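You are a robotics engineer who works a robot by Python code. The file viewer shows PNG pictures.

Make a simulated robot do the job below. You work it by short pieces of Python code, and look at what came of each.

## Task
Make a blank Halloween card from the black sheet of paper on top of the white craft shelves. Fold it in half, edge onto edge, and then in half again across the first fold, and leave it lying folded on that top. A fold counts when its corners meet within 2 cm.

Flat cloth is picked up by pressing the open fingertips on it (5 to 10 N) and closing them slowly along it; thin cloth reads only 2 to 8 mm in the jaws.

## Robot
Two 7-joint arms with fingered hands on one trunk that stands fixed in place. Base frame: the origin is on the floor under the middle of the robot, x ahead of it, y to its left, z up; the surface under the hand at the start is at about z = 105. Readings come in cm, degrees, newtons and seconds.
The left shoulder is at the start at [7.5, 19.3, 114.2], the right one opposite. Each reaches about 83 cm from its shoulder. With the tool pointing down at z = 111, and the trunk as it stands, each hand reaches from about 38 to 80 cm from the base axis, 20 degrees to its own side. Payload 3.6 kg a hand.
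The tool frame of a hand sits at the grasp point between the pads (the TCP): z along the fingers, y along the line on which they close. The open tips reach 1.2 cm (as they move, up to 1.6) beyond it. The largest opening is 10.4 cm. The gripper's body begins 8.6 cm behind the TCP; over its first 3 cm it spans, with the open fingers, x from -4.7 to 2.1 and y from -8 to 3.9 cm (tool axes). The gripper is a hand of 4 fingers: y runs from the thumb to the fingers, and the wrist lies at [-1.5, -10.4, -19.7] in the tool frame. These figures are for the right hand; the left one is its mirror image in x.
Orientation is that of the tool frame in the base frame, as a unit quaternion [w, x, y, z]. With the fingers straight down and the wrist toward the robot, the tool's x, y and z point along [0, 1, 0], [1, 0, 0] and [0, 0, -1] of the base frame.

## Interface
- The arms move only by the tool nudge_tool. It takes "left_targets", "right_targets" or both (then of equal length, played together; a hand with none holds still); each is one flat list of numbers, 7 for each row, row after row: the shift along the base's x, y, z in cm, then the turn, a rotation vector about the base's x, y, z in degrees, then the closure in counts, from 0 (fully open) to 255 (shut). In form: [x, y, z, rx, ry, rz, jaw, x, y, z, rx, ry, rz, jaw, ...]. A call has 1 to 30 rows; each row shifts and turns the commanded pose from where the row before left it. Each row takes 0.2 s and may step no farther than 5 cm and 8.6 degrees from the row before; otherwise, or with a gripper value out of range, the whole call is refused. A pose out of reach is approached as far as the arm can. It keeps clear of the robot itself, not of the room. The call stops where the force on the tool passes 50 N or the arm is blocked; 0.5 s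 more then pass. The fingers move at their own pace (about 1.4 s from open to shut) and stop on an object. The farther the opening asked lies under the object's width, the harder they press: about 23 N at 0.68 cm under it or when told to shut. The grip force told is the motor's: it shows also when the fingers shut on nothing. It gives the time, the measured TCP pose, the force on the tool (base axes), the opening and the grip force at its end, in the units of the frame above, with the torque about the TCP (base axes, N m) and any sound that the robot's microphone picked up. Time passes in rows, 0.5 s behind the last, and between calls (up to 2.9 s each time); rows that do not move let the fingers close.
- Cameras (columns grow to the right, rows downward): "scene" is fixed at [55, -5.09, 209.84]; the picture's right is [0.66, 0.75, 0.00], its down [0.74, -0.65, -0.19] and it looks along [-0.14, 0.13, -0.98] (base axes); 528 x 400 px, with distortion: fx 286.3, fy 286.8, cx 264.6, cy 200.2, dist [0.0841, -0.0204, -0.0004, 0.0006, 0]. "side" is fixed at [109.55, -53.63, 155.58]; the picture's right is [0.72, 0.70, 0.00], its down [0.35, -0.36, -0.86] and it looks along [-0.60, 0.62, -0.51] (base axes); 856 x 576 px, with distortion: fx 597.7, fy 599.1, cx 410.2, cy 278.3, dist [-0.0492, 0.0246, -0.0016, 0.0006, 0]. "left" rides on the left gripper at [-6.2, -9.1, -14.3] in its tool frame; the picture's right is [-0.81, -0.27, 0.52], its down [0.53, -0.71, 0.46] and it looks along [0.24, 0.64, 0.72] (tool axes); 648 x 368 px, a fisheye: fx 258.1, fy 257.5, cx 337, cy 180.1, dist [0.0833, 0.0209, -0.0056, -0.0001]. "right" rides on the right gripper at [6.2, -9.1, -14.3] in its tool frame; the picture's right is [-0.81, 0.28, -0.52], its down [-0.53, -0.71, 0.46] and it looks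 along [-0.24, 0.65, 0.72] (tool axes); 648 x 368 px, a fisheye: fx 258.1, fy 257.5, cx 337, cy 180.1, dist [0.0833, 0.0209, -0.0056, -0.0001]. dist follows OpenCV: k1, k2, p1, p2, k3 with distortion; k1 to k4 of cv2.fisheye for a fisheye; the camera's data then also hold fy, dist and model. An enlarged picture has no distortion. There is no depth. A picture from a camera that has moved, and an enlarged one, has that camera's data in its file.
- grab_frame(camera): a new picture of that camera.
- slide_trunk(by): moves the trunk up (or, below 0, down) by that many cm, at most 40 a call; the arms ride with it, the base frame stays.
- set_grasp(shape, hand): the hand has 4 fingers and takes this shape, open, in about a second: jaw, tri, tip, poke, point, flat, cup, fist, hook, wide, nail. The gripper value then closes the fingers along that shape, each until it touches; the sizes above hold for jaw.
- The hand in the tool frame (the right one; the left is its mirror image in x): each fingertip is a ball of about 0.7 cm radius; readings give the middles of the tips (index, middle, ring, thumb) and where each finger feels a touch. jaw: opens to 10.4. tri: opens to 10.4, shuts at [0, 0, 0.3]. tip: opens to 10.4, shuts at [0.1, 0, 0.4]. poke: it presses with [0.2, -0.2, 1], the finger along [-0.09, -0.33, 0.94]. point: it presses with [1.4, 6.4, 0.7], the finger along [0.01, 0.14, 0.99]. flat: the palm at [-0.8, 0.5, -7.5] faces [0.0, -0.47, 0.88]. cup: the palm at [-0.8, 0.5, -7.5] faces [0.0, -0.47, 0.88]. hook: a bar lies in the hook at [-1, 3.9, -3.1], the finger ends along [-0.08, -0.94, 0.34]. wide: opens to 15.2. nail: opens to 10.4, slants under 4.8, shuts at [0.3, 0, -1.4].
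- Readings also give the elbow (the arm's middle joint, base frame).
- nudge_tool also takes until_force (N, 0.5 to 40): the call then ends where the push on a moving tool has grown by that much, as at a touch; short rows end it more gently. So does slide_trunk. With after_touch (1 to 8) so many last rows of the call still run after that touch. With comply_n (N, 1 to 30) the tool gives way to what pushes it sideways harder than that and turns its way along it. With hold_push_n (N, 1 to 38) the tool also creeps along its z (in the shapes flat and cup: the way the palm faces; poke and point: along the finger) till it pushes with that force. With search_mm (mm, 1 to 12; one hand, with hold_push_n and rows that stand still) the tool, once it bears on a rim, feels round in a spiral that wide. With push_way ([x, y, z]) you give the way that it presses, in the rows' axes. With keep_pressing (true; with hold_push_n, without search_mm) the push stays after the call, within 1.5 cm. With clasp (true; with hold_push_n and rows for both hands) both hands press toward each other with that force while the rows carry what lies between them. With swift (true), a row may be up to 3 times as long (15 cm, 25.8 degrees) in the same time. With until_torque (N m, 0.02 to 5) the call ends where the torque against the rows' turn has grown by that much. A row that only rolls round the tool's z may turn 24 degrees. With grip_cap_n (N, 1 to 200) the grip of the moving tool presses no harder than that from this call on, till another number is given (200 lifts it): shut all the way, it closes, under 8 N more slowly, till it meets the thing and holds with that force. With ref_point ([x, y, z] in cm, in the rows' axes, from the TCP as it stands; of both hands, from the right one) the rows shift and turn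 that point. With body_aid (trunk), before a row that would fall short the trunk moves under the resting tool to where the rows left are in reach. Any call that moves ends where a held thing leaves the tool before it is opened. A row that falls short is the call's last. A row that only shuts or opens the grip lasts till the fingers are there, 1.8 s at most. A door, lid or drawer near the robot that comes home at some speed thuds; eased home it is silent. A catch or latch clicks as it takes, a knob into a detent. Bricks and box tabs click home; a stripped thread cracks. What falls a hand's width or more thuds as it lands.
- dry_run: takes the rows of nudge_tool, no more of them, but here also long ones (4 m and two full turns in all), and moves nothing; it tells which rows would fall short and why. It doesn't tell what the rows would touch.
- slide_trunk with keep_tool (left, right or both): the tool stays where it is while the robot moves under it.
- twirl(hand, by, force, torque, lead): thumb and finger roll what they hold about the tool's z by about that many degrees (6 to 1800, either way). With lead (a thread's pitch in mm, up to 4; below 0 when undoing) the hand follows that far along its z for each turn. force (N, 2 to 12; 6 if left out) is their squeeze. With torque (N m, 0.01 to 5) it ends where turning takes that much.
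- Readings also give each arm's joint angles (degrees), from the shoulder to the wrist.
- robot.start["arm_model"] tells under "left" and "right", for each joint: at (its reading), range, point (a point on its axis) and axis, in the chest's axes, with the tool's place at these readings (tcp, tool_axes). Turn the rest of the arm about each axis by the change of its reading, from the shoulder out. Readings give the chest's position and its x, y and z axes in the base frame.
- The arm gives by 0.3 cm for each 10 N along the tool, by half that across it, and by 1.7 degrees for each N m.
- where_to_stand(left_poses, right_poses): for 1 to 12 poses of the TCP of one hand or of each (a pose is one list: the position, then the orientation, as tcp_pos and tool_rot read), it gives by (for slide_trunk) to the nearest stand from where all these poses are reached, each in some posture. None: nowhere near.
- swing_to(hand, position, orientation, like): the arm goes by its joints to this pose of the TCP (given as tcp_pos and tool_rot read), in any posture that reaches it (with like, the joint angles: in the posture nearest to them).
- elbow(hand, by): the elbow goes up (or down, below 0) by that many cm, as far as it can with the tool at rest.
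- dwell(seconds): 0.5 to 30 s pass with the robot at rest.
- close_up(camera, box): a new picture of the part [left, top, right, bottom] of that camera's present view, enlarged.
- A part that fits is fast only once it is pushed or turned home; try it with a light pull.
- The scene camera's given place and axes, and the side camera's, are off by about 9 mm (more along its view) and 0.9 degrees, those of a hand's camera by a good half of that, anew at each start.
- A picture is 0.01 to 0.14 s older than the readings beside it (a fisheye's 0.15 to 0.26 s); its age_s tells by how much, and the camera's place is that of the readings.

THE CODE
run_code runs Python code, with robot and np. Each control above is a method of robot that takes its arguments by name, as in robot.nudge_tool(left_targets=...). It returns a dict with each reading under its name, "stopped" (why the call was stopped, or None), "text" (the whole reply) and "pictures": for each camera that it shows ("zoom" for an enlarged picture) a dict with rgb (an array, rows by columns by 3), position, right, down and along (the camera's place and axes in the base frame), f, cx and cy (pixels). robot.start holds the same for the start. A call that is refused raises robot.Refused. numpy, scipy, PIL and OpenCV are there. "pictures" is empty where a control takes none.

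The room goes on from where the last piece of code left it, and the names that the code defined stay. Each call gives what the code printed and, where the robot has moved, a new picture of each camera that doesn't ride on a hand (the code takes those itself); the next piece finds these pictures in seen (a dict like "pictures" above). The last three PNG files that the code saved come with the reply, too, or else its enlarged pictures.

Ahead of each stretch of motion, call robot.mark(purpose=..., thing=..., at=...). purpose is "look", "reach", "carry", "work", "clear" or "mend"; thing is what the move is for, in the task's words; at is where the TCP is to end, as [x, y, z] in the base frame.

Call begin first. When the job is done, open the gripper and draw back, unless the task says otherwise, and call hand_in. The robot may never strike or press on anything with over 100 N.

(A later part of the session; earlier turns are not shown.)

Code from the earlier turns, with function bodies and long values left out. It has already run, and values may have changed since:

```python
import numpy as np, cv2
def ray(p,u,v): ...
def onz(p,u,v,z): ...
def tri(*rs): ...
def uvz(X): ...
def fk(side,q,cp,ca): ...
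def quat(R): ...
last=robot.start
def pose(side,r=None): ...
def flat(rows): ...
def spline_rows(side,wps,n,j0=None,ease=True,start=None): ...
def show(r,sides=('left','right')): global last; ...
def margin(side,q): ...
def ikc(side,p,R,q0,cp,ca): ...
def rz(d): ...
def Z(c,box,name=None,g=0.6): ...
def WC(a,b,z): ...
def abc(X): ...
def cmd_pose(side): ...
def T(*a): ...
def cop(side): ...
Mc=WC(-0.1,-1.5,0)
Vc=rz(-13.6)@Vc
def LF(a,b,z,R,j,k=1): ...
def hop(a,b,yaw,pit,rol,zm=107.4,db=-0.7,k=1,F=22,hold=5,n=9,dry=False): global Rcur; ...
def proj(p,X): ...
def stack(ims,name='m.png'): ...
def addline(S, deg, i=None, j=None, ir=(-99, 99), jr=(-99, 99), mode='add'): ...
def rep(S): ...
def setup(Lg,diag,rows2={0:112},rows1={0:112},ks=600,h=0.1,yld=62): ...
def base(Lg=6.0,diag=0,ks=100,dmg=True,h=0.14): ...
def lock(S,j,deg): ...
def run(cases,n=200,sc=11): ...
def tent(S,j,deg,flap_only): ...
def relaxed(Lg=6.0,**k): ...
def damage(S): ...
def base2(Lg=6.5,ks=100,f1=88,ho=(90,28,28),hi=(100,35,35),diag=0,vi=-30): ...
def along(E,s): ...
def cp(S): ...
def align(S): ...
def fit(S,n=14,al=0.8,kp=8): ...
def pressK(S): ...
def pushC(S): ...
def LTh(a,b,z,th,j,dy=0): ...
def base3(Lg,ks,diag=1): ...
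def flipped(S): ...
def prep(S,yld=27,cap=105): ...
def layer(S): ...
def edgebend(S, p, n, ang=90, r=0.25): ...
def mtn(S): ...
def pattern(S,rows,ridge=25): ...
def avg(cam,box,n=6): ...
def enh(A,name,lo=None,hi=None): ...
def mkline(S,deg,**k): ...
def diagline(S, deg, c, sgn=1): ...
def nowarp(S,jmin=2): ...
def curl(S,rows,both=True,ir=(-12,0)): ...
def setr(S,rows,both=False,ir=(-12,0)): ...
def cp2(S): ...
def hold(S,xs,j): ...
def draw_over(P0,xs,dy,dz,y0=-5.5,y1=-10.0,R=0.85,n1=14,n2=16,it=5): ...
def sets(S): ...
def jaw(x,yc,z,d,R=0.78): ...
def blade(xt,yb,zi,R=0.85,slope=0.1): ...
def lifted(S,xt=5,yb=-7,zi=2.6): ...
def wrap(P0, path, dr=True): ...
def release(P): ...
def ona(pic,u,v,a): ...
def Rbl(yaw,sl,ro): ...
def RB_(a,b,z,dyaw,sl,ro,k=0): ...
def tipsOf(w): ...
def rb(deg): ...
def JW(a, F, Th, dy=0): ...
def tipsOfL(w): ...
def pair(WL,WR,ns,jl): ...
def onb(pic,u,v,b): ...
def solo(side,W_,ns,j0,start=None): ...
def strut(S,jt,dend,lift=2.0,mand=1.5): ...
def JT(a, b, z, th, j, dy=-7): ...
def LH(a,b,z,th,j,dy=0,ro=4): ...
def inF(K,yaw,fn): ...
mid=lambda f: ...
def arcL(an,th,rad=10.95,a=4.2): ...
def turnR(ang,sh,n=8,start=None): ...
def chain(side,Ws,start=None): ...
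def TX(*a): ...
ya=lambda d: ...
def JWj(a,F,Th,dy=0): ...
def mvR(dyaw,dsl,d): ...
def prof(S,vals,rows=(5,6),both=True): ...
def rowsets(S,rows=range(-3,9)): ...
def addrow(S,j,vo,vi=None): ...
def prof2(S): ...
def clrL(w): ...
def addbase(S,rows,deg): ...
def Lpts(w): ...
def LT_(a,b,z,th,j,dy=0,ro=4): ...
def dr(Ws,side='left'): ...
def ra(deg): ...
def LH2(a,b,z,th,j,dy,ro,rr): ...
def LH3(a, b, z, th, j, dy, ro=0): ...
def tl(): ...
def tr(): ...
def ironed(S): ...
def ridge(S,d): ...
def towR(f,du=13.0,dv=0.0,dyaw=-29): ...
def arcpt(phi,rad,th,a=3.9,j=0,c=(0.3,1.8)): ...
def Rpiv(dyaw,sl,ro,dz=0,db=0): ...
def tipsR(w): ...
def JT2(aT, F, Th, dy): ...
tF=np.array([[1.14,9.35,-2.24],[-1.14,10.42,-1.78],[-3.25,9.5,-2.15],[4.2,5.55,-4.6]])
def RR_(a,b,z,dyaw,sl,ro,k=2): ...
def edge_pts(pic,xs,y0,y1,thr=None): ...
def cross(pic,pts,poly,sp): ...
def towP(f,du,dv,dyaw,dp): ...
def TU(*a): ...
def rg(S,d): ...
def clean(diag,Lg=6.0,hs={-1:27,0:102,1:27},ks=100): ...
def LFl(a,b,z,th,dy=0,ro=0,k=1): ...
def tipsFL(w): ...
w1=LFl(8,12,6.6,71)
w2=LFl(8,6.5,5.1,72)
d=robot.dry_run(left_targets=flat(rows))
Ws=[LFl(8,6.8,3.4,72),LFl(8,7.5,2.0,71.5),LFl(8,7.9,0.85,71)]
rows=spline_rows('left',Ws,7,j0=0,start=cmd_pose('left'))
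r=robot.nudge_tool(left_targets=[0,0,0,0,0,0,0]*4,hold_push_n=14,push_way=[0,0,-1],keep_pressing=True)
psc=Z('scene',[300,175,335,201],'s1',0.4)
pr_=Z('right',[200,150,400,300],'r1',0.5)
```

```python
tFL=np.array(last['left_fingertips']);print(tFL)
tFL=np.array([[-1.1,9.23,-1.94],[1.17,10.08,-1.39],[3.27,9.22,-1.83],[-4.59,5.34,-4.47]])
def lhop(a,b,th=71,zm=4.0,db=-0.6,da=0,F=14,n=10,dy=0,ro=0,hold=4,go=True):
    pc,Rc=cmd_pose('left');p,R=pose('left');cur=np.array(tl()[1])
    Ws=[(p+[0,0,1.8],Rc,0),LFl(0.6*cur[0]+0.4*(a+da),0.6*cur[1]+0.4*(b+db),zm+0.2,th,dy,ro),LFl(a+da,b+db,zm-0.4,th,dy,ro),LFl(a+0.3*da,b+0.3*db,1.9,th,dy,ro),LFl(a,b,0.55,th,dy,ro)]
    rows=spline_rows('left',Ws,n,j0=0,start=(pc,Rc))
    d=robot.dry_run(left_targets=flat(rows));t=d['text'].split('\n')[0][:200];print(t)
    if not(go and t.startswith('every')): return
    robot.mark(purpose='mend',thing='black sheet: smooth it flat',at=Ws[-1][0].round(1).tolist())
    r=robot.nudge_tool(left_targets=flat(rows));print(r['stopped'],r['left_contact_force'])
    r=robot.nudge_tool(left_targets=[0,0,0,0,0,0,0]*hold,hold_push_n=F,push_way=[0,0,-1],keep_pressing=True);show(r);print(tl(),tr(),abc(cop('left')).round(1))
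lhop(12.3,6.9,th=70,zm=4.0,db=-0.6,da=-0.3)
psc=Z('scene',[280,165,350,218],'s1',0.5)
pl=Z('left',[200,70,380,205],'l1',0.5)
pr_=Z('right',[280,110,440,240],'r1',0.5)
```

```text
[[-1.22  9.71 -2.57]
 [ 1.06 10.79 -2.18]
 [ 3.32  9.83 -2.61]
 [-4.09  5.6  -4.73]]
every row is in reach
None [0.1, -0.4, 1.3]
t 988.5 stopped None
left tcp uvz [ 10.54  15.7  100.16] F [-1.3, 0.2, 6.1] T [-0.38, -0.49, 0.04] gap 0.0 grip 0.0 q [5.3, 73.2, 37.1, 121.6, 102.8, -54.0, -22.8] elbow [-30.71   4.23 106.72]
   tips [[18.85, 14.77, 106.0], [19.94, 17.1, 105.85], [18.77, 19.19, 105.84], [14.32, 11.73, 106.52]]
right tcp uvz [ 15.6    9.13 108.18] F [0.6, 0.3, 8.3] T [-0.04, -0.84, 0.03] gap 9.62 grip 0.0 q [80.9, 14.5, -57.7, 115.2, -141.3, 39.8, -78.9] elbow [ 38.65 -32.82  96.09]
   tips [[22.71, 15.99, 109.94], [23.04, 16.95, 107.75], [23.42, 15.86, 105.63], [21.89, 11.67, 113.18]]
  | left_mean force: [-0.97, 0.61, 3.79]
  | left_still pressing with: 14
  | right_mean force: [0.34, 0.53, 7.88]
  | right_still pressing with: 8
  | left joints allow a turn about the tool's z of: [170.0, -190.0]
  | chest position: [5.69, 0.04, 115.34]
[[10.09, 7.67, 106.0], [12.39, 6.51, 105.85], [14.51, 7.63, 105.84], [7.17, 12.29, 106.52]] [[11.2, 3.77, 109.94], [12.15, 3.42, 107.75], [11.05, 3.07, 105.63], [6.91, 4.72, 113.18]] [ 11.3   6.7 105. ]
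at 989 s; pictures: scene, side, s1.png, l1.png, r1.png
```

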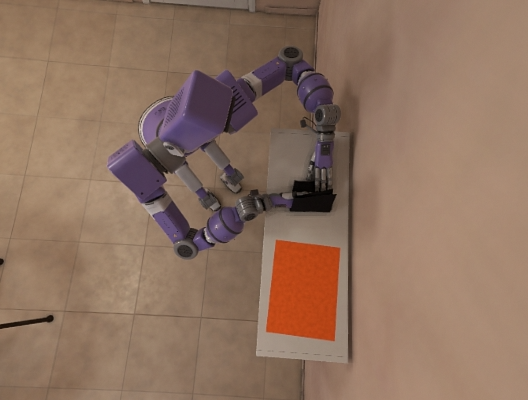

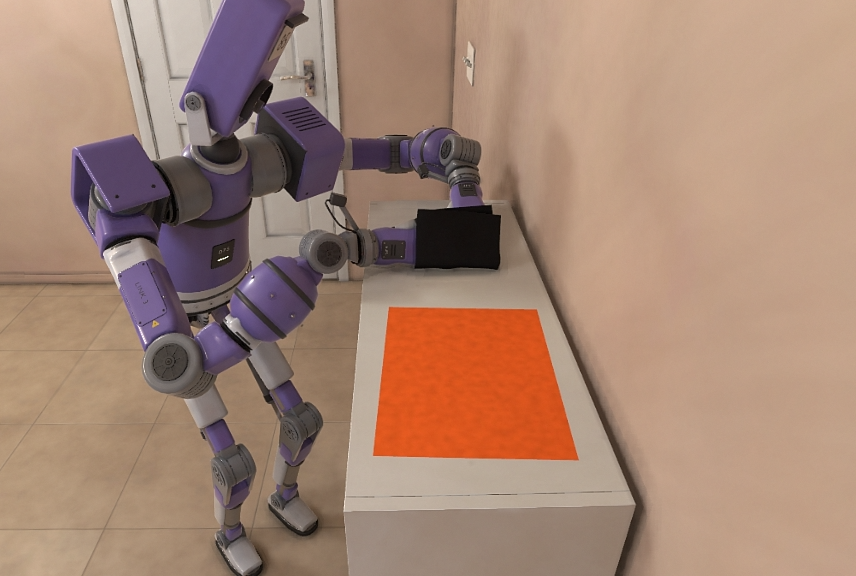

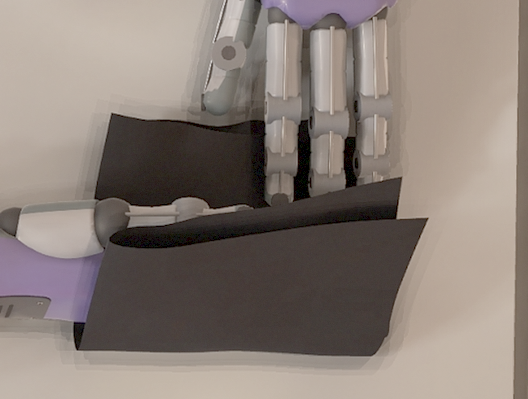

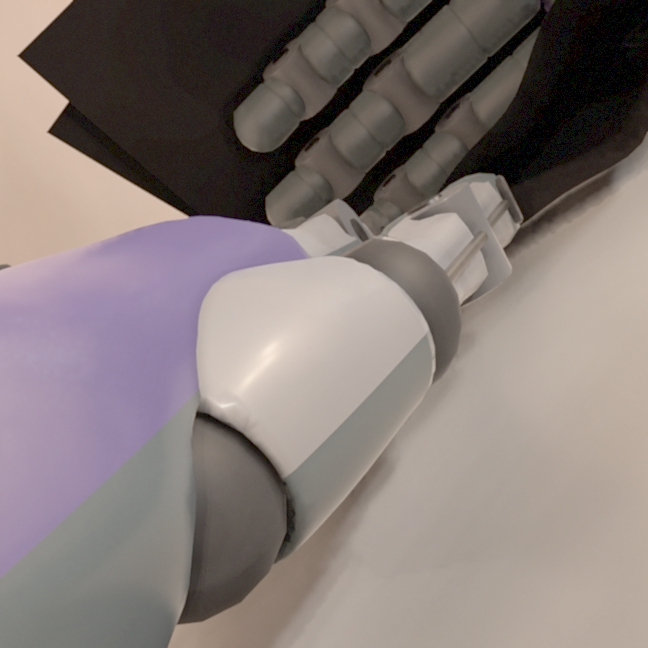

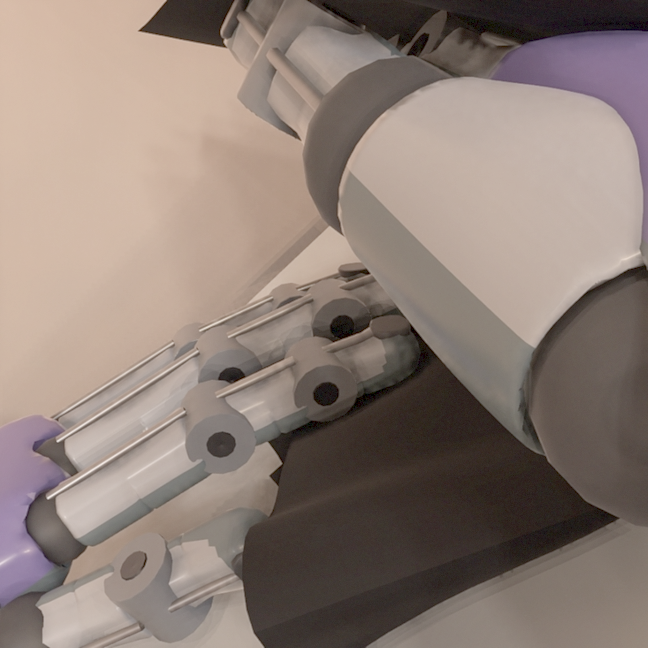

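```python
pR,RR=pose('right');fdir=RR@np.array([0,0.88,0.47]);print(abc(Mc+fdir).round(2),tipsR((pR,RR,0)))
pc,Rc=cmd_pose('right');print(pc-pR)
hz=np.array([fdir[0],fdir[1],0]);hz/=np.linalg.norm(hz)
Ws=[(pR+[0,0,0.55]-hz*0.6+Vc*0.2,RR,0),(pR+[0,0,0.8]-hz*7+Vc*0.5,RR,0),(pR+[0,0,0.9]-hz*14+Vc*0.3,RR,0),RR_(-5,2.5,4.5,0,12,50,1),RR_(-3.5,2.5,8,8,22,10,1)]
for w in Ws: print(tipsR(w))
rows=solo('right',Ws[:3],[2,5,5],0,start=(pc,Rc))+spline_rows('right',Ws[3:],13,j0=0,start=Ws[2][:2],ease=False)
d=robot.dry_run(right_targets=flat(rows));print(len(rows),d['text'][:900])
```

```text
[ 0.99 -0.1  -0.05] [[11.2, 4.2, 109.9], [12.1, 3.7, 107.6], [11.0, 3.5, 105.6], [6.9, 4.9, 113.2]]
[ 0.12 -0.07 -0.65]
[[10.6, 4.5, 110.5], [11.5, 3.9, 108.2], [10.4, 3.8, 106.2], [6.3, 5.1, 113.8]]
[[4.2, 5.5, 110.7], [5.2, 4.9, 108.4], [4.1, 4.8, 106.4], [-0.1, 6.1, 114.0]]
[[-2.8, 6.0, 110.8], [-1.8, 5.4, 108.5], [-2.9, 5.3, 106.5], [-7.0, 6.7, 114.1]]
[[-5.8, 4.0, 111.4], [-5.0, 2.5, 109.5], [-6.3, 1.2, 108.1], [-9.6, 5.8, 114.8]]
[[-4.8, 4.6, 113.7], [-3.5, 2.5, 113.0], [-4.3, 0.3, 112.9], [-9.0, 7.0, 116.2]]
25 right hand would fall short: row 12 (row 12: joint 4 at its end (1 is at the shoulder); short by 0.9 cm and 0.0 degrees; another posture of the arm reaches the last pose; with body_aid the robot looks for a place from which the rows are in reach)
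right fingertips at the last pose, as now bent (base frame): [[43.0, 10.5, 114.2], [45.2, 10.1, 113.5], [46.5, 8.0, 113.5], [38.3, 8.9, 116.5]]
at 989 s; pictures: scene, side
```

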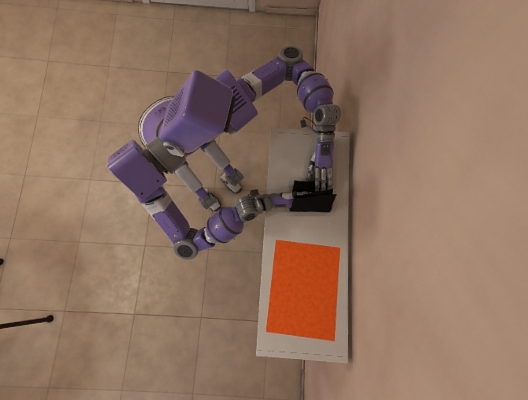

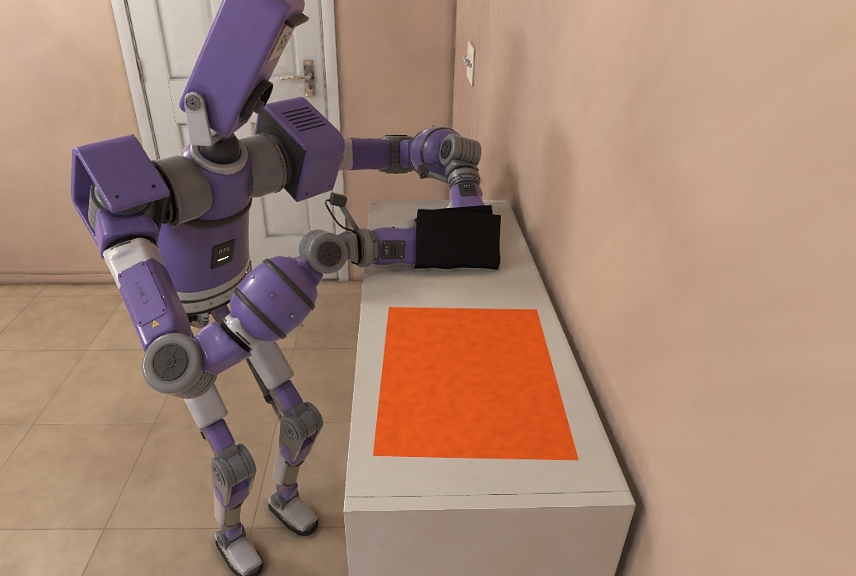

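```python
def RRr(a,b,z,dy,R0=RR,k=2):
    R=rz(dy)@R0;return (WC(a,b,105+z)-R@tF[k],R,0)
Ws=[RRr(10.4,3.7,1.2,0),RRr(4.5,4.0,2.0,3),RRr(-2.2,3.8,2.8,14),RR_(-4,2.5,6,18,12,50,1),RR_(-2.5,2.0,8.5,22,22,10,1)]
for w in Ws: print(tipsR(w))
rows=solo('right',Ws[:3],[2,5,5],0,start=(pc,Rc))+spline_rows('right',Ws[3:],12,j0=0,start=Ws[2][:2],ease=False)
d=robot.dry_run(right_targets=flat(rows));print(len(rows),d['text'][:300])
if d['text'].startswith('every'):
    robot.mark(purpose='mend',thing='black sheet: let the upright half close',at=Ws[-1][0].round(1).tolist())
    r=robot.nudge_tool(right_targets=flat(rows));show(r);print(tl(),tr())
    psc=Z('scene',[280,165,350,218],'s1',0.5)
    psd=Z('side',[385,200,535,301],'s2',0.5)
    pr_=Z('right',[200,60,480,270],'r1',0.5)
```

```text
[[10.5, 4.4, 110.5], [11.5, 3.8, 108.2], [10.4, 3.7, 106.2], [6.3, 5.0, 113.8]]
[[4.6, 4.7, 111.3], [5.6, 4.2, 109.0], [4.5, 4.0, 107.0], [0.3, 5.1, 114.6]]
[[-2.2, 4.5, 112.1], [-1.1, 4.2, 109.8], [-2.2, 3.8, 107.8], [-6.5, 4.1, 115.4]]
[[-5.2, 3.7, 112.9], [-4.0, 2.5, 111.0], [-4.9, 0.9, 109.6], [-9.4, 4.2, 116.3]]
[[-4.2, 3.7, 114.2], [-2.5, 2.0, 113.5], [-2.7, -0.3, 113.4], [-8.9, 5.0, 116.7]]
24 every row is in reach
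right fingertips at the last pose, as now bent (base frame): [[44.0, 10.5, 114.7], [46.3, 10.6, 113.9], [48.0, 8.9, 114.0], [39.8, 7.8, 117.0]]
t 994.0 stopped None
left tcp uvz [ 10.73  15.7  100.02] F [1.6, -2.1, 14.1] T [-0.71, -0.87, 0.01] gap 9.58 grip 0.1 q [5.4, 72.1, 37.4, 122.1, 102.7, -53.4, -23.4] elbow [-30.76   3.83 106.05]
   tips [[18.88, 14.78, 105.78], [19.87, 17.05, 105.65], [18.87, 19.2, 105.86], [14.35, 11.71, 106.46]]
right tcp uvz [ 26.76  -7.88 111.21] F [0.3, -0.9, -0.5] T [0.01, -0.03, -0.01] gap 9.62 grip 0.0 q [117.7, 35.8, -56.3, 116.7, -81.9, 76.6, -158.5] elbow [ 47.42 -39.39 114.53]
   tips [[23.4, 0.87, 114.8], [25.02, 2.42, 113.94], [27.33, 2.01, 113.5], [22.13, -3.95, 117.05]]
  | left_still pressing with: 14
  | right joints allow a turn about the tool's z of: [350.0, -10.0]
  | chest position: [5.84, 0.03, 115.12]
[[10.1, 7.64, 105.78], [12.34, 6.58, 105.65], [14.51, 7.53, 105.86], [7.16, 12.25, 106.46]] [[-3.94, 3.51, 114.8], [-2.43, 1.85, 113.94], [-2.91, -0.45, 113.5], [-8.71, 4.92, 117.05]]
at 994 s; pictures: scene, side, s1.png, s2.png, r1.png
```

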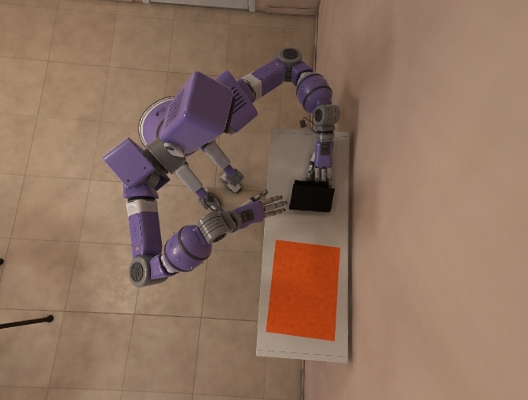

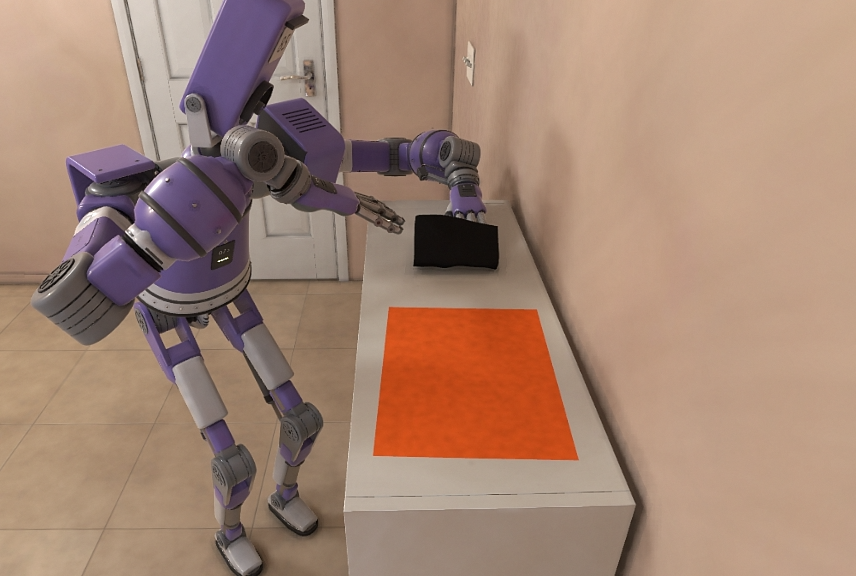

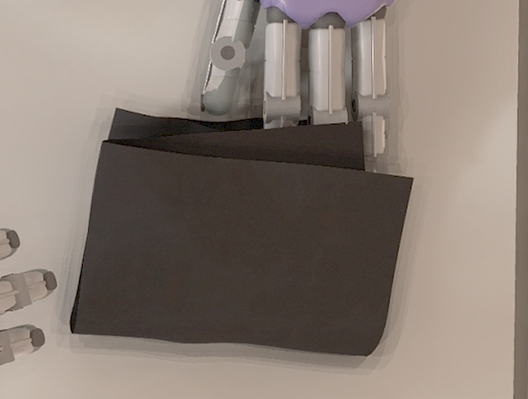

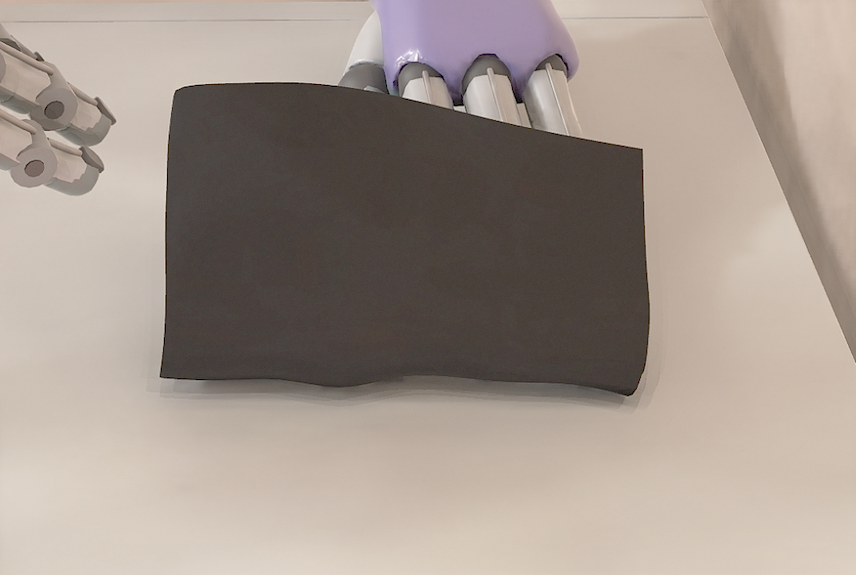

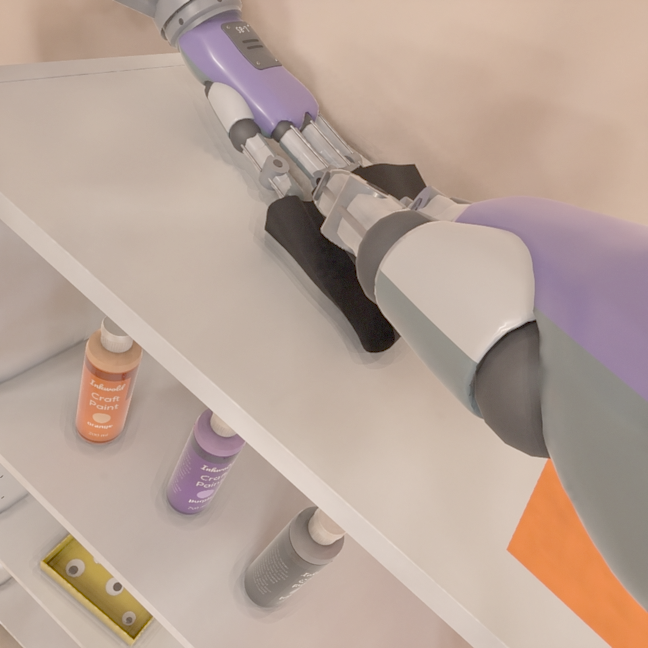

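```python
print('D',T((psc,413,178),(psd,642,149)),T((psc,413,178),(pr_,414,164)))
print('M1',T((psc,103,141),(psd,176,91)))
print('K',T((psc,70,329),(psd,161,377)),T((psc,78,334),(psd,161,377)))
print('Hout',T((psc,367,355),(psd,630,395)))
print('A',[abc(onz(psc,361,121,z)).round(1).tolist() for z in (107.5,108,108.5)])
print('M2',[abc(onz(psc,117,108,z)).round(1).tolist() for z in (106,107,108)])
psc2=Z('scene',[305,178,340,216],'s1',0.4)
psd2=Z('side',[470,215,520,275],'s2',0.4)
pl=Z('left',[200,40,400,190],'l1',0.4)
```

```text
D ([15.5, 7.4, 109.7], [0.03, 0.03]) ([15.5, 7.3, 109.8], [0.15, 0.15])
M1 ([0.9, 8.8, 111.7], [0.02, 0.02])
K ([-0.4, 0.9, 105.9], [0.03, 0.03]) ([-0.2, 0.6, 106.1], [0.22, 0.22])
Hout ([13.9, -0.3, 105.3], [0.14, 0.14])
A [[13.7, 10.8, 107.5], [13.6, 10.6, 108.0], [13.5, 10.5, 108.5]]
M2 [[2.1, 11.8, 106.0], [2.0, 11.6, 107.0], [1.9, 11.3, 108.0]]
at 994 s; pictures: s1.png, s2.png, l1.png
```

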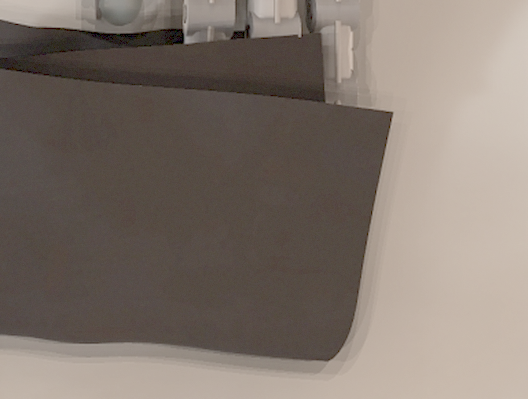

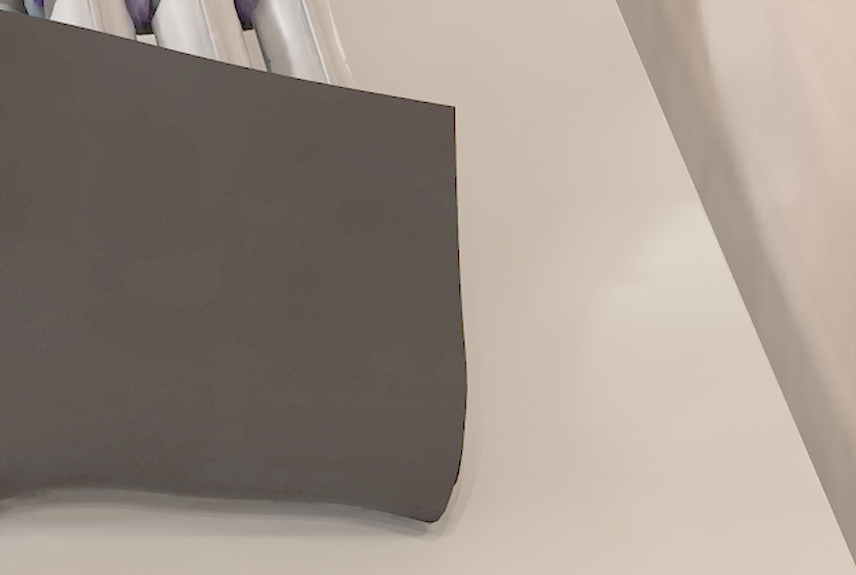

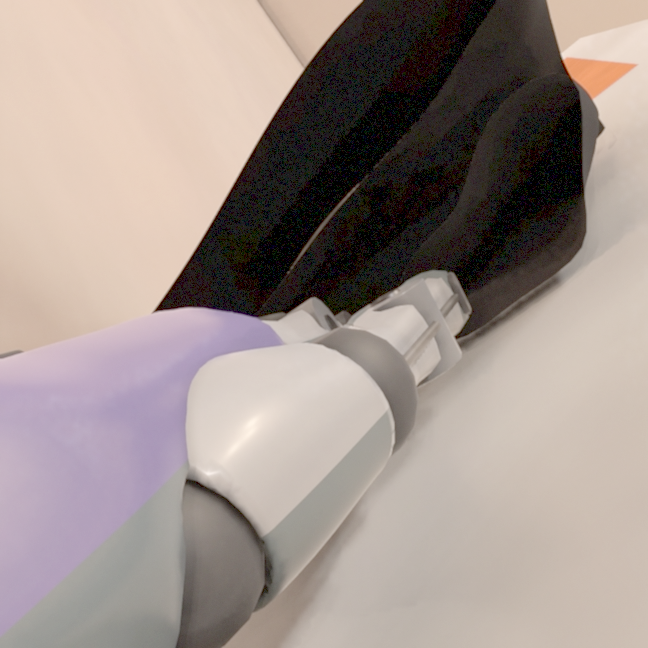

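```python
def sil(pic,ys,x0,x1,right=True):
    g=pic['rgb'].astype(float).mean(2);out=[]
    for y in ys:
        row=g[y,x0:x1];lo=np.percentile(row,10);hi=row.max();t=lo+0.4*(hi-lo)
        k=np.where(row<t)[0]
        if len(k): 
            k=k.max() if right else k.min()
            k2=k+1 if right else k-1
            fr_=(t-row[k])/(row[k2]-row[k]) if 0<=k2<len(row) and row[k2]!=row[k] else 0
            out.append((x0+k+(fr_ if right else -fr_),y))
    return np.array(out)
e1=sil(psc2,range(114,360,6),300,420);e2=sil(psd2,range(108,521,4),380,520)
out=[]
for (u,v) in e1:
    es=[]
    for (u2,v2) in e2:
        X,e=tri(ray(psc2,u,v),ray(psd2,u2,v2));es.append((e[0],X))
    es.sort(key=lambda q:q[0]);out.append((abc(es[0][1]).round(1).tolist(),round(es[0][0],3)))
for o in out[::2]: print(o)
def silb(pic,xs,y0,y1):
    g=pic['rgb'].astype(float).mean(2);out=[]
    for x in xs:
        col=g[y0:y1,x];lo=np.percentile(col,10);t=lo+0.35*(col.max()-lo);k=np.where(col<t)[0].max();out.append((x,y0+k+0.5))
    return np.array(out)
h1=silb(psc,range(80,368,14),300,380);h2=silb(psd,range(163,632,3),330,420)
for (u,v) in h1:
    es=[(lambda q:(q[1][0],q[0]))(tri(ray(psc,u,v),ray(psd,u2,v2))) for u2,v2 in h2];es.sort(key=lambda q:q[0]);print(abc(es[0][1]).round(2).tolist(),end=' ')
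```

```text
([15.5, 7.4, 109.7], 0.034)
([15.4, 6.9, 110.0], 0.015)
([15.3, 6.5, 110.1], 0.002)
([15.2, 6.1, 110.0], 0.001)
([15.1, 5.7, 109.9], 0.001)
([15.1, 5.3, 109.7], 0.001)
([15.0, 4.9, 109.6], 0.001)
([14.9, 4.6, 109.5], 0.001)
([14.8, 4.1, 109.4], 0.002)
([14.8, 3.8, 109.3], 0.001)
([14.7, 3.4, 109.2], 0.001)
([14.6, 3.0, 109.1], 0.0)
([14.6, 2.6, 109.1], 0.002)
([14.5, 2.2, 109.1], 0.001)
([14.4, 1.8, 109.0], 0.002)
([14.3, 1.4, 109.1], 0.002)
([14.2, 0.9, 109.1], 0.0)
([14.2, 0.6, 108.8], 0.001)
([14.3, 0.4, 107.7], 0.001)
([14.2, 0.0, 107.1], 0.003)
([14.1, -0.3, 106.2], 0.002)
[0.12, 0.63, 105.97] [0.83, 0.64, 105.9] [1.55, 0.65, 105.51] [2.2, 0.6, 105.47] [2.9, 0.55, 105.46] [3.56, 0.51, 105.41] [4.25, 0.41, 105.43] [4.9, 0.31, 105.42] [5.6, 0.27, 105.34] [6.25, 0.26, 105.45] [6.91, 0.3, 105.5] [7.61, 0.25, 105.49] [8.26, 0.21, 105.45] [8.95, 0.06, 105.42] [9.61, 0.02, 105.38] [10.31, -0.07, 105.33] [10.96, -0.17, 105.31] [11.67, -0.21, 105.23] [12.32, -0.26, 105.22] [13.04, -0.29, 105.1] [13.68, -0.31, 105.25]
at 994 s; pictures: none, as the robot has not moved
```

```python
pr_=Z('right',[300,95,400,195],'r1',0.4)
psc2=Z('scene',[283,176,318,214],'s1',0.4)
psd2=Z('side',[400,208,470,275],'s2',0.4)
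```

```text
at 994 s; pictures: r1.png, s1.png, s2.png
```

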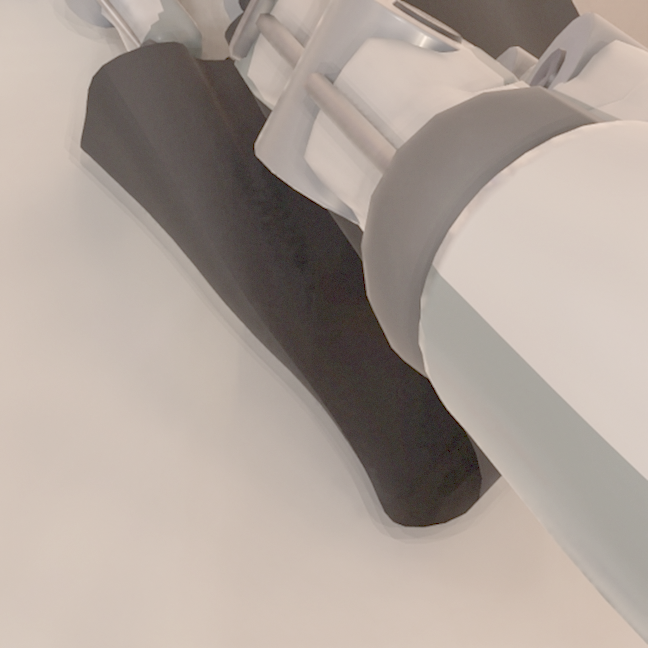

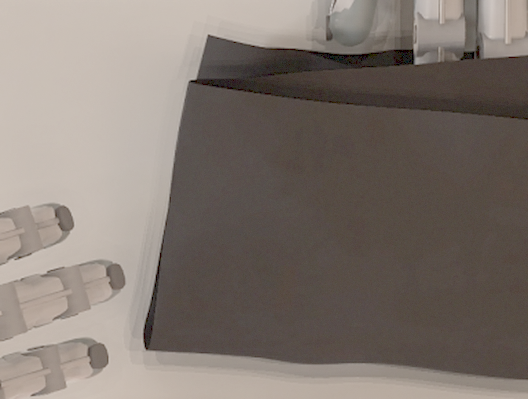

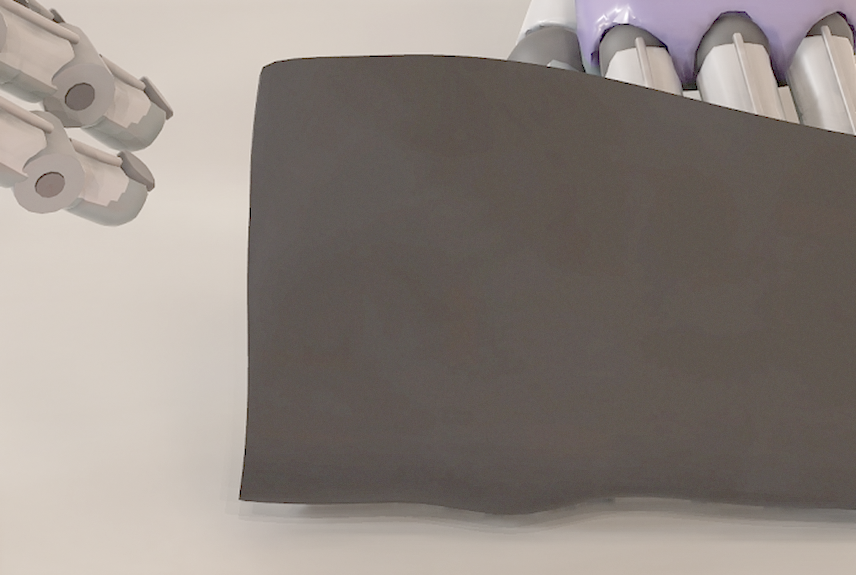

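```python
tF=np.array([[1.14,9.35,-2.24],[-1.14,10.42,-1.78],[-3.25,9.5,-2.15],[4.2,5.55,-4.6]]);print(last['right_fingertips'])
def RP(a,b,z,dy=55,sl=8,ro=0,k=1): return RR_(a,b,z,dy,sl,ro,k)
def Rpts(w): return {k:uvz(w[0]+w[1]@np.array(v)).round(1).tolist() for k,v in dict(cam=[6.2,-9.1,-14.3],wrist=[-1.5,-10.4,-19.7],body=[-1,-5.2,-8.6]).items()}
for dy in (45,55,65):
    Ws=[RP(5,0,8,dy*0.75,20,4),RP(12.3,1.2,5.4,dy,14),RP(12.2,2.8,3.8,dy,12),RP(12.1,4,1.3,dy,8),RP(12.1,-1.5,1.2,dy,8)]
    print(dy,dr(Ws,'right'));print(tipsR(Ws[1]),tipsR(Ws[3]),Rpts(Ws[4]))
```

```text
[[1.07, 9.64, -2.58], [-1.07, 10.56, -1.98], [-3.18, 9.45, -2.0], [4.11, 5.64, -4.72]]
45 right hand would fall short: row 1, 2, 3, 4, 5 (row 1: joint 7 at its end (1 is at the shoulder); short by 5.3 cm and 9.0 degrees; another posture of the arm reaches the last pose; with body_aid the robot looks for a place from which the rows are in reach)
[[9.9, 2.0, 110.6], [12.3, 1.2, 110.4], [13.1, -1.0, 110.5], [4.7, 1.2, 112.0]] [[9.7, 4.8, 106.4], [12.1, 4.0, 106.3], [12.9, 1.8, 106.3], [4.4, 3.9, 107.3]] {'cam': [39.4, -3.8, 111.3], 'wrist': [46.9, -0.3, 115.9], 'body': [40.2, 5.3, 107.3]}
55 right hand would fall short: row 1, 2, 3, 4, 5 (row 1: joint 7 at its end (1 is at the shoulder); short by 7.1 cm and 16.0 degrees; another posture of the arm reaches the last pose; with body_aid the robot looks for a place from which the rows are in reach)
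[[9.8, 1.6, 110.6], [12.3, 1.2, 110.4], [13.5, -0.8, 110.5], [4.8, -0.2, 112.0]] [[9.6, 4.4, 106.4], [12.1, 4.0, 106.3], [13.3, 2.0, 106.3], [4.5, 2.5, 107.3]] {'cam': [42.8, -1.5, 111.3], 'wrist': [49.6, 3.2, 115.9], 'body': [42.1, 7.6, 107.3]}
65 right hand would fall short: row 1, 2, 3, 4, 5 (row 1: joint 7 at its end (1 is at the shoulder); short by 8.8 cm and 23.0 degrees; no clear posture reaches the last pose from here; it does with the tool turned by [11.0, -26.0, -10.0] degrees about the base ax
[[9.7, 1.1, 110.6], [12.3, 1.2, 110.4], [13.8, -0.6, 110.5], [5.2, -1.4, 112.0]] [[9.5, 3.9, 106.4], [12.1, 4.0, 106.3], [13.6, 2.2, 106.3], [4.9, 1.2, 107.3]] {'cam': [45.8, 1.3, 111.3], 'wrist': [51.7, 7.2, 115.9], 'body': [43.5, 10.2, 107.3]}
at 994 s; pictures: scene, side
```

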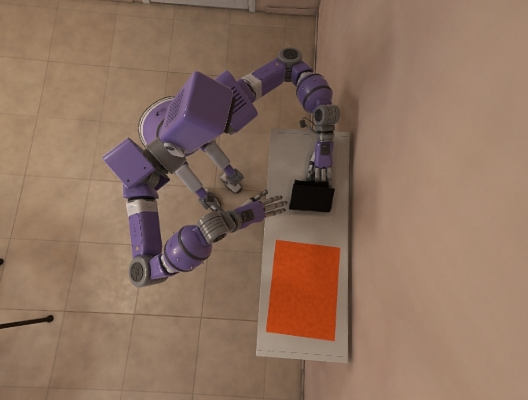

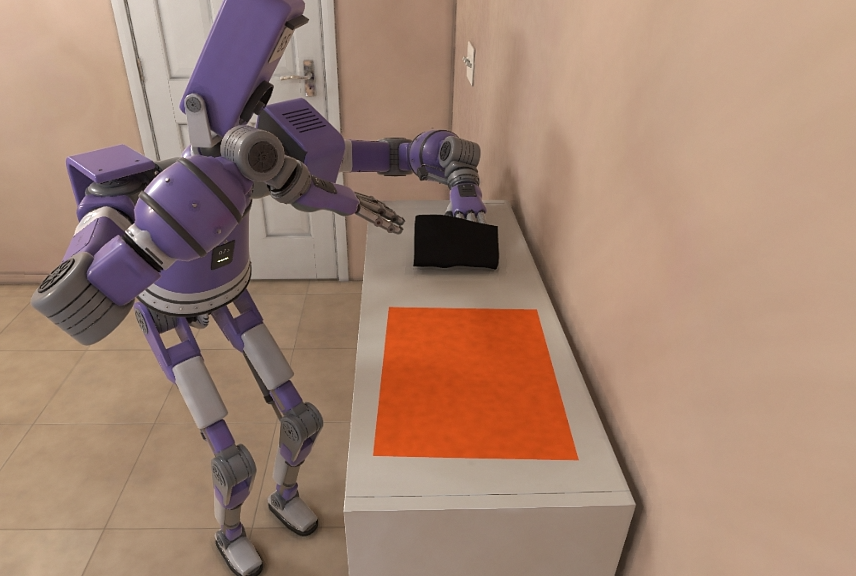

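```python
rng=np.random.default_rng(0)
qn=np.array(last['right_joint angles'])
for dy in (25,35,45,55):
  for sl in (8,18):
    w=RP(12.1,1.5,1.3,dy,sl);sols=[]
    for q0 in [qn,[117,36,-56,116,98,-76,21],[80,15,-58,115,-141,40,-79],[60,40,-30,90,100,-60,0],[130,50,-80,90,-100,90,-150],[100,20,-40,100,-150,60,-120]]:
        q,e=ikc('right',w[0],w[1],np.array(q0,float),last['chest position'],last['chest axes'])
        if e<0.3 and not any(np.abs(q-s).max()<15 for s in sols): sols.append(q)
    print(dy,sl,[(s.round().astype(int).tolist(),margin('right',s),uvz(fk('right',s,last['chest position'],last['chest axes'])[2][3]).round().tolist()) for s in sols])
```

```text
25 8 [([104, 21, -65, 96, 81, -53, -6], (44, 2), [44.0, -32.0, 107.0]), ([93, 14, -49, 96, 72, -66, -9], (37, 2), [41.0, -31.0, 102.0])]
25 18 [([111, 18, -67, 91, 85, -64, -4], (40, 2), [44.0, -30.0, 111.0])]
35 8 [([103, 17, -60, 84, 94, -60, -27], (40, 2), [43.0, -31.0, 106.0]), ([153, 9, -139, 84, -149, -30, -97], (8, 3), [39.0, -29.0, 129.0])]
35 18 [([110, 14, -63, 80, 93, -69, -23], (37, 2), [43.0, -29.0, 110.0]), ([160, 2, -144, 80, -156, -37, -83], (2, 3), [35.0, -28.0, 132.0])]
45 8 [([148, 5, -140, 69, -154, -47, -97], (6, 3), [38.0, -27.0, 127.0]), ([104, 12, -57, 69, 103, -69, -46], (34, 2), [42.0, -28.0, 107.0])]
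45 18 [([114, 10, -66, 66, 106, -73, -42], (33, 2), [42.0, -27.0, 112.0]), ([153, 0, -143, 66, -160, -51, -86], (3, 3), [36.0, -26.0, 129.0])]
55 8 [([140, -1, -140, 48, -158, -66, -97], (6, 5), [37.0, -23.0, 123.0]), ([114, 6, -70, 48, 123, -75, -67], (28, 2), [40.0, -25.0, 112.0])]
55 18 [([145, -5, -144, 46, -163, -69, -90], (1, 5), [35.0, -23.0, 125.0]), ([121, 3, -75, 46, 121, -79, -62], (26, 2), [39.0, -24.0, 115.0])]
at 994 s; pictures: none, as the robot has not moved
```

```python
def qpath(q0,q1,side='right',n=10):
    for f in np.linspace(0,1,n+1):
        p,R,pts,_=fk(side,q0+(q1-q0)*f,last['chest position'],last['chest axes'])
        print(round(f,1),'mid',uvz(p+R@tF[1]).round().tolist(),'thumb',uvz(p+R@tF[3]).round().tolist(),'cam',uvz(p+R@np.array([6.2,-9.1,-14.3])).round().tolist(),'wr',uvz(pts[5]).round().tolist(),'el',uvz(pts[3]).round().tolist())
wh=RP(7,-2.5,11,42,18)
q1,e=ikc('right',wh[0],wh[1],np.array([114,10,-66,66,106,-73,-42.]),last['chest position'],last['chest axes']);print(q1.round(),e)
qpath(qn,q1)
```

```text
[123.  19. -62.  70. 111. -80. -36.] 1.0028667319077553e-05
0.0 mid [25.0, 3.0, 114.0] thumb [22.0, -4.0, 117.0] cam [26.0, -19.0, 126.0] wr [35.0, -18.0, 129.0] el [48.0, -39.0, 115.0]
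0.1 mid [20.0, 4.0, 120.0] thumb [19.0, -3.0, 125.0] cam [27.0, -17.0, 131.0] wr [36.0, -16.0, 130.0] el [47.0, -39.0, 115.0]
0.2 mid [18.0, 5.0, 128.0] thumb [20.0, -0.0, 134.0] cam [30.0, -15.0, 136.0] wr [37.0, -15.0, 130.0] el [47.0, -38.0, 115.0]
0.3 mid [21.0, 7.0, 135.0] thumb [26.0, 3.0, 139.0] cam [36.0, -11.0, 139.0] wr [38.0, -13.0, 130.0] el [47.0, -37.0, 115.0]
0.4 mid [26.0, 11.0, 139.0] thumb [33.0, 7.0, 141.0] cam [42.0, -8.0, 138.0] wr [40.0, -12.0, 130.0] el [47.0, -36.0, 115.0]
0.5 mid [32.0, 14.0, 139.0] thumb [39.0, 11.0, 138.0] cam [47.0, -5.0, 134.0] wr [41.0, -11.0, 131.0] el [46.0, -35.0, 116.0]
0.6 mid [37.0, 17.0, 136.0] thumb [43.0, 13.0, 132.0] cam [49.0, -3.0, 129.0] wr [42.0, -9.0, 131.0] el [46.0, -34.0, 116.0]
0.7 mid [40.0, 19.0, 130.0] thumb [42.0, 14.0, 125.0] cam [47.0, -3.0, 124.0] wr [43.0, -8.0, 131.0] el [45.0, -33.0, 116.0]
0.8 mid [39.0, 19.0, 123.0] thumb [39.0, 12.0, 120.0] cam [44.0, -5.0, 121.0] wr [44.0, -7.0, 130.0] el [45.0, -32.0, 116.0]
0.9 mid [35.0, 17.0, 118.0] thumb [34.0, 9.0, 117.0] cam [40.0, -7.0, 122.0] wr [45.0, -6.0, 130.0] el [45.0, -31.0, 117.0]
1.0 mid [29.0, 12.0, 116.0] thumb [29.0, 4.0, 118.0] cam [39.0, -9.0, 125.0] wr [46.0, -5.0, 130.0] el [44.0, -31.0, 117.0]
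at 994 s; pictures: none, as the robot has not moved
```

```python
robot.mark(purpose='mend',thing='black sheet: hinge of the second fold',at=wh[0].round(1).tolist())
try:
    r=robot.swing_to(hand='right',position=wh[0].tolist(),orientation=list(map(float,quat(wh[1]))),like=q1.tolist());show(r);print(tl(),tr())
    psc=Z('scene',[280,165,350,218],'s1',0.5)
    pr_=Z('right',[200,60,480,270],'r1',0.5)
except robot.Refused as e: print('refused',e)
```

```text
t 999.4 stopped None
left tcp uvz [ 10.59  15.72 100.  ] F [-1.8, -0.6, 13.8] T [-0.74, -1.0, -0.02] gap 0.01 grip 0.1 q [5.4, 71.5, 36.8, 121.9, 102.4, -53.2, -24.1] elbow [-30.43   3.79 105.89]
   tips [[18.76, 14.75, 105.84], [19.77, 16.97, 105.76], [18.72, 19.19, 105.86], [14.19, 11.72, 106.44]]
right tcp uvz [ 35.1    3.84 112.55] F [-0.8, -0.3, 0.2] T [0.03, 0.03, -0.03] gap 9.62 grip 0.0 q [121.4, 18.2, -60.6, 70.4, 109.5, -80.8, -35.4] elbow [ 44.08 -30.74 116.87]
   tips [[28.09, 9.66, 116.76], [28.95, 11.87, 116.33], [31.26, 12.57, 116.35], [28.85, 4.44, 118.17]]
  | left_still pressing with: 14
  | left_touch: [-, [1.09, 10.38, -1.41], -, -]
  | chest position: [5.6, -0.06, 115.46]
[[10.08, 7.76, 105.84], [12.27, 6.69, 105.76], [14.52, 7.68, 105.86], [7.17, 12.42, 106.44]] [[4.73, -1.42, 116.76], [6.91, -2.34, 116.33], [7.55, -4.67, 116.35], [-0.51, -2.04, 118.17]]
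at 999 s; pictures: scene, side, s1.png, r1.png
```

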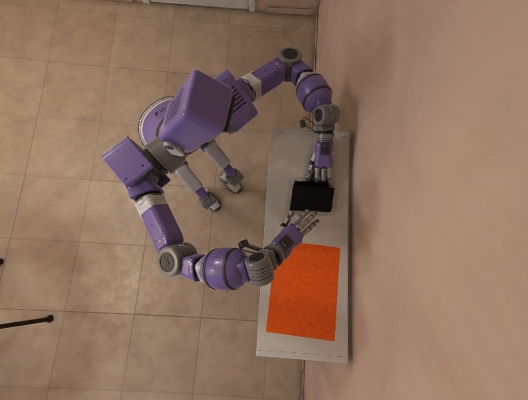

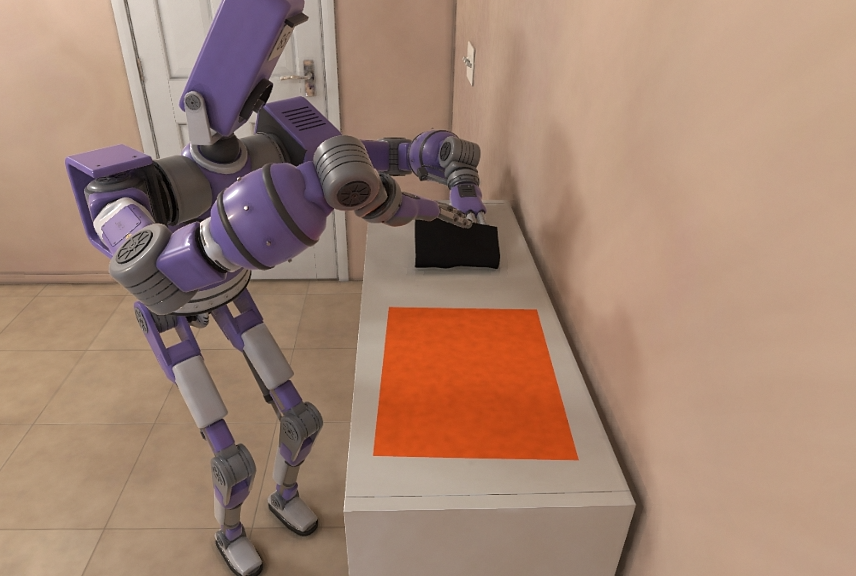

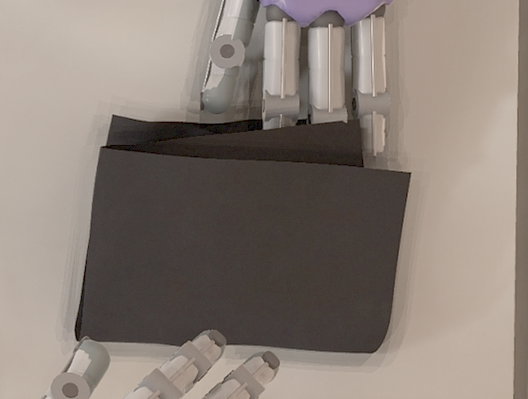

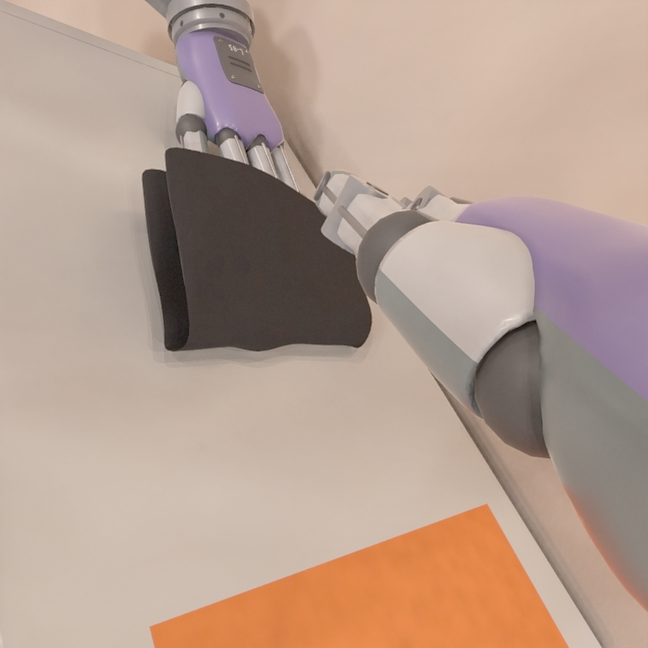

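```python
pr_=Z('right',[255,110,375,230],'r1',0.35)
pr2=Z('right',[325,175,370,220],'r2',0.3)
psd=Z('side',[385,200,535,301],'s2',0.4)
```

```text
at 999 s; pictures: r1.png, r2.png, s2.png
```

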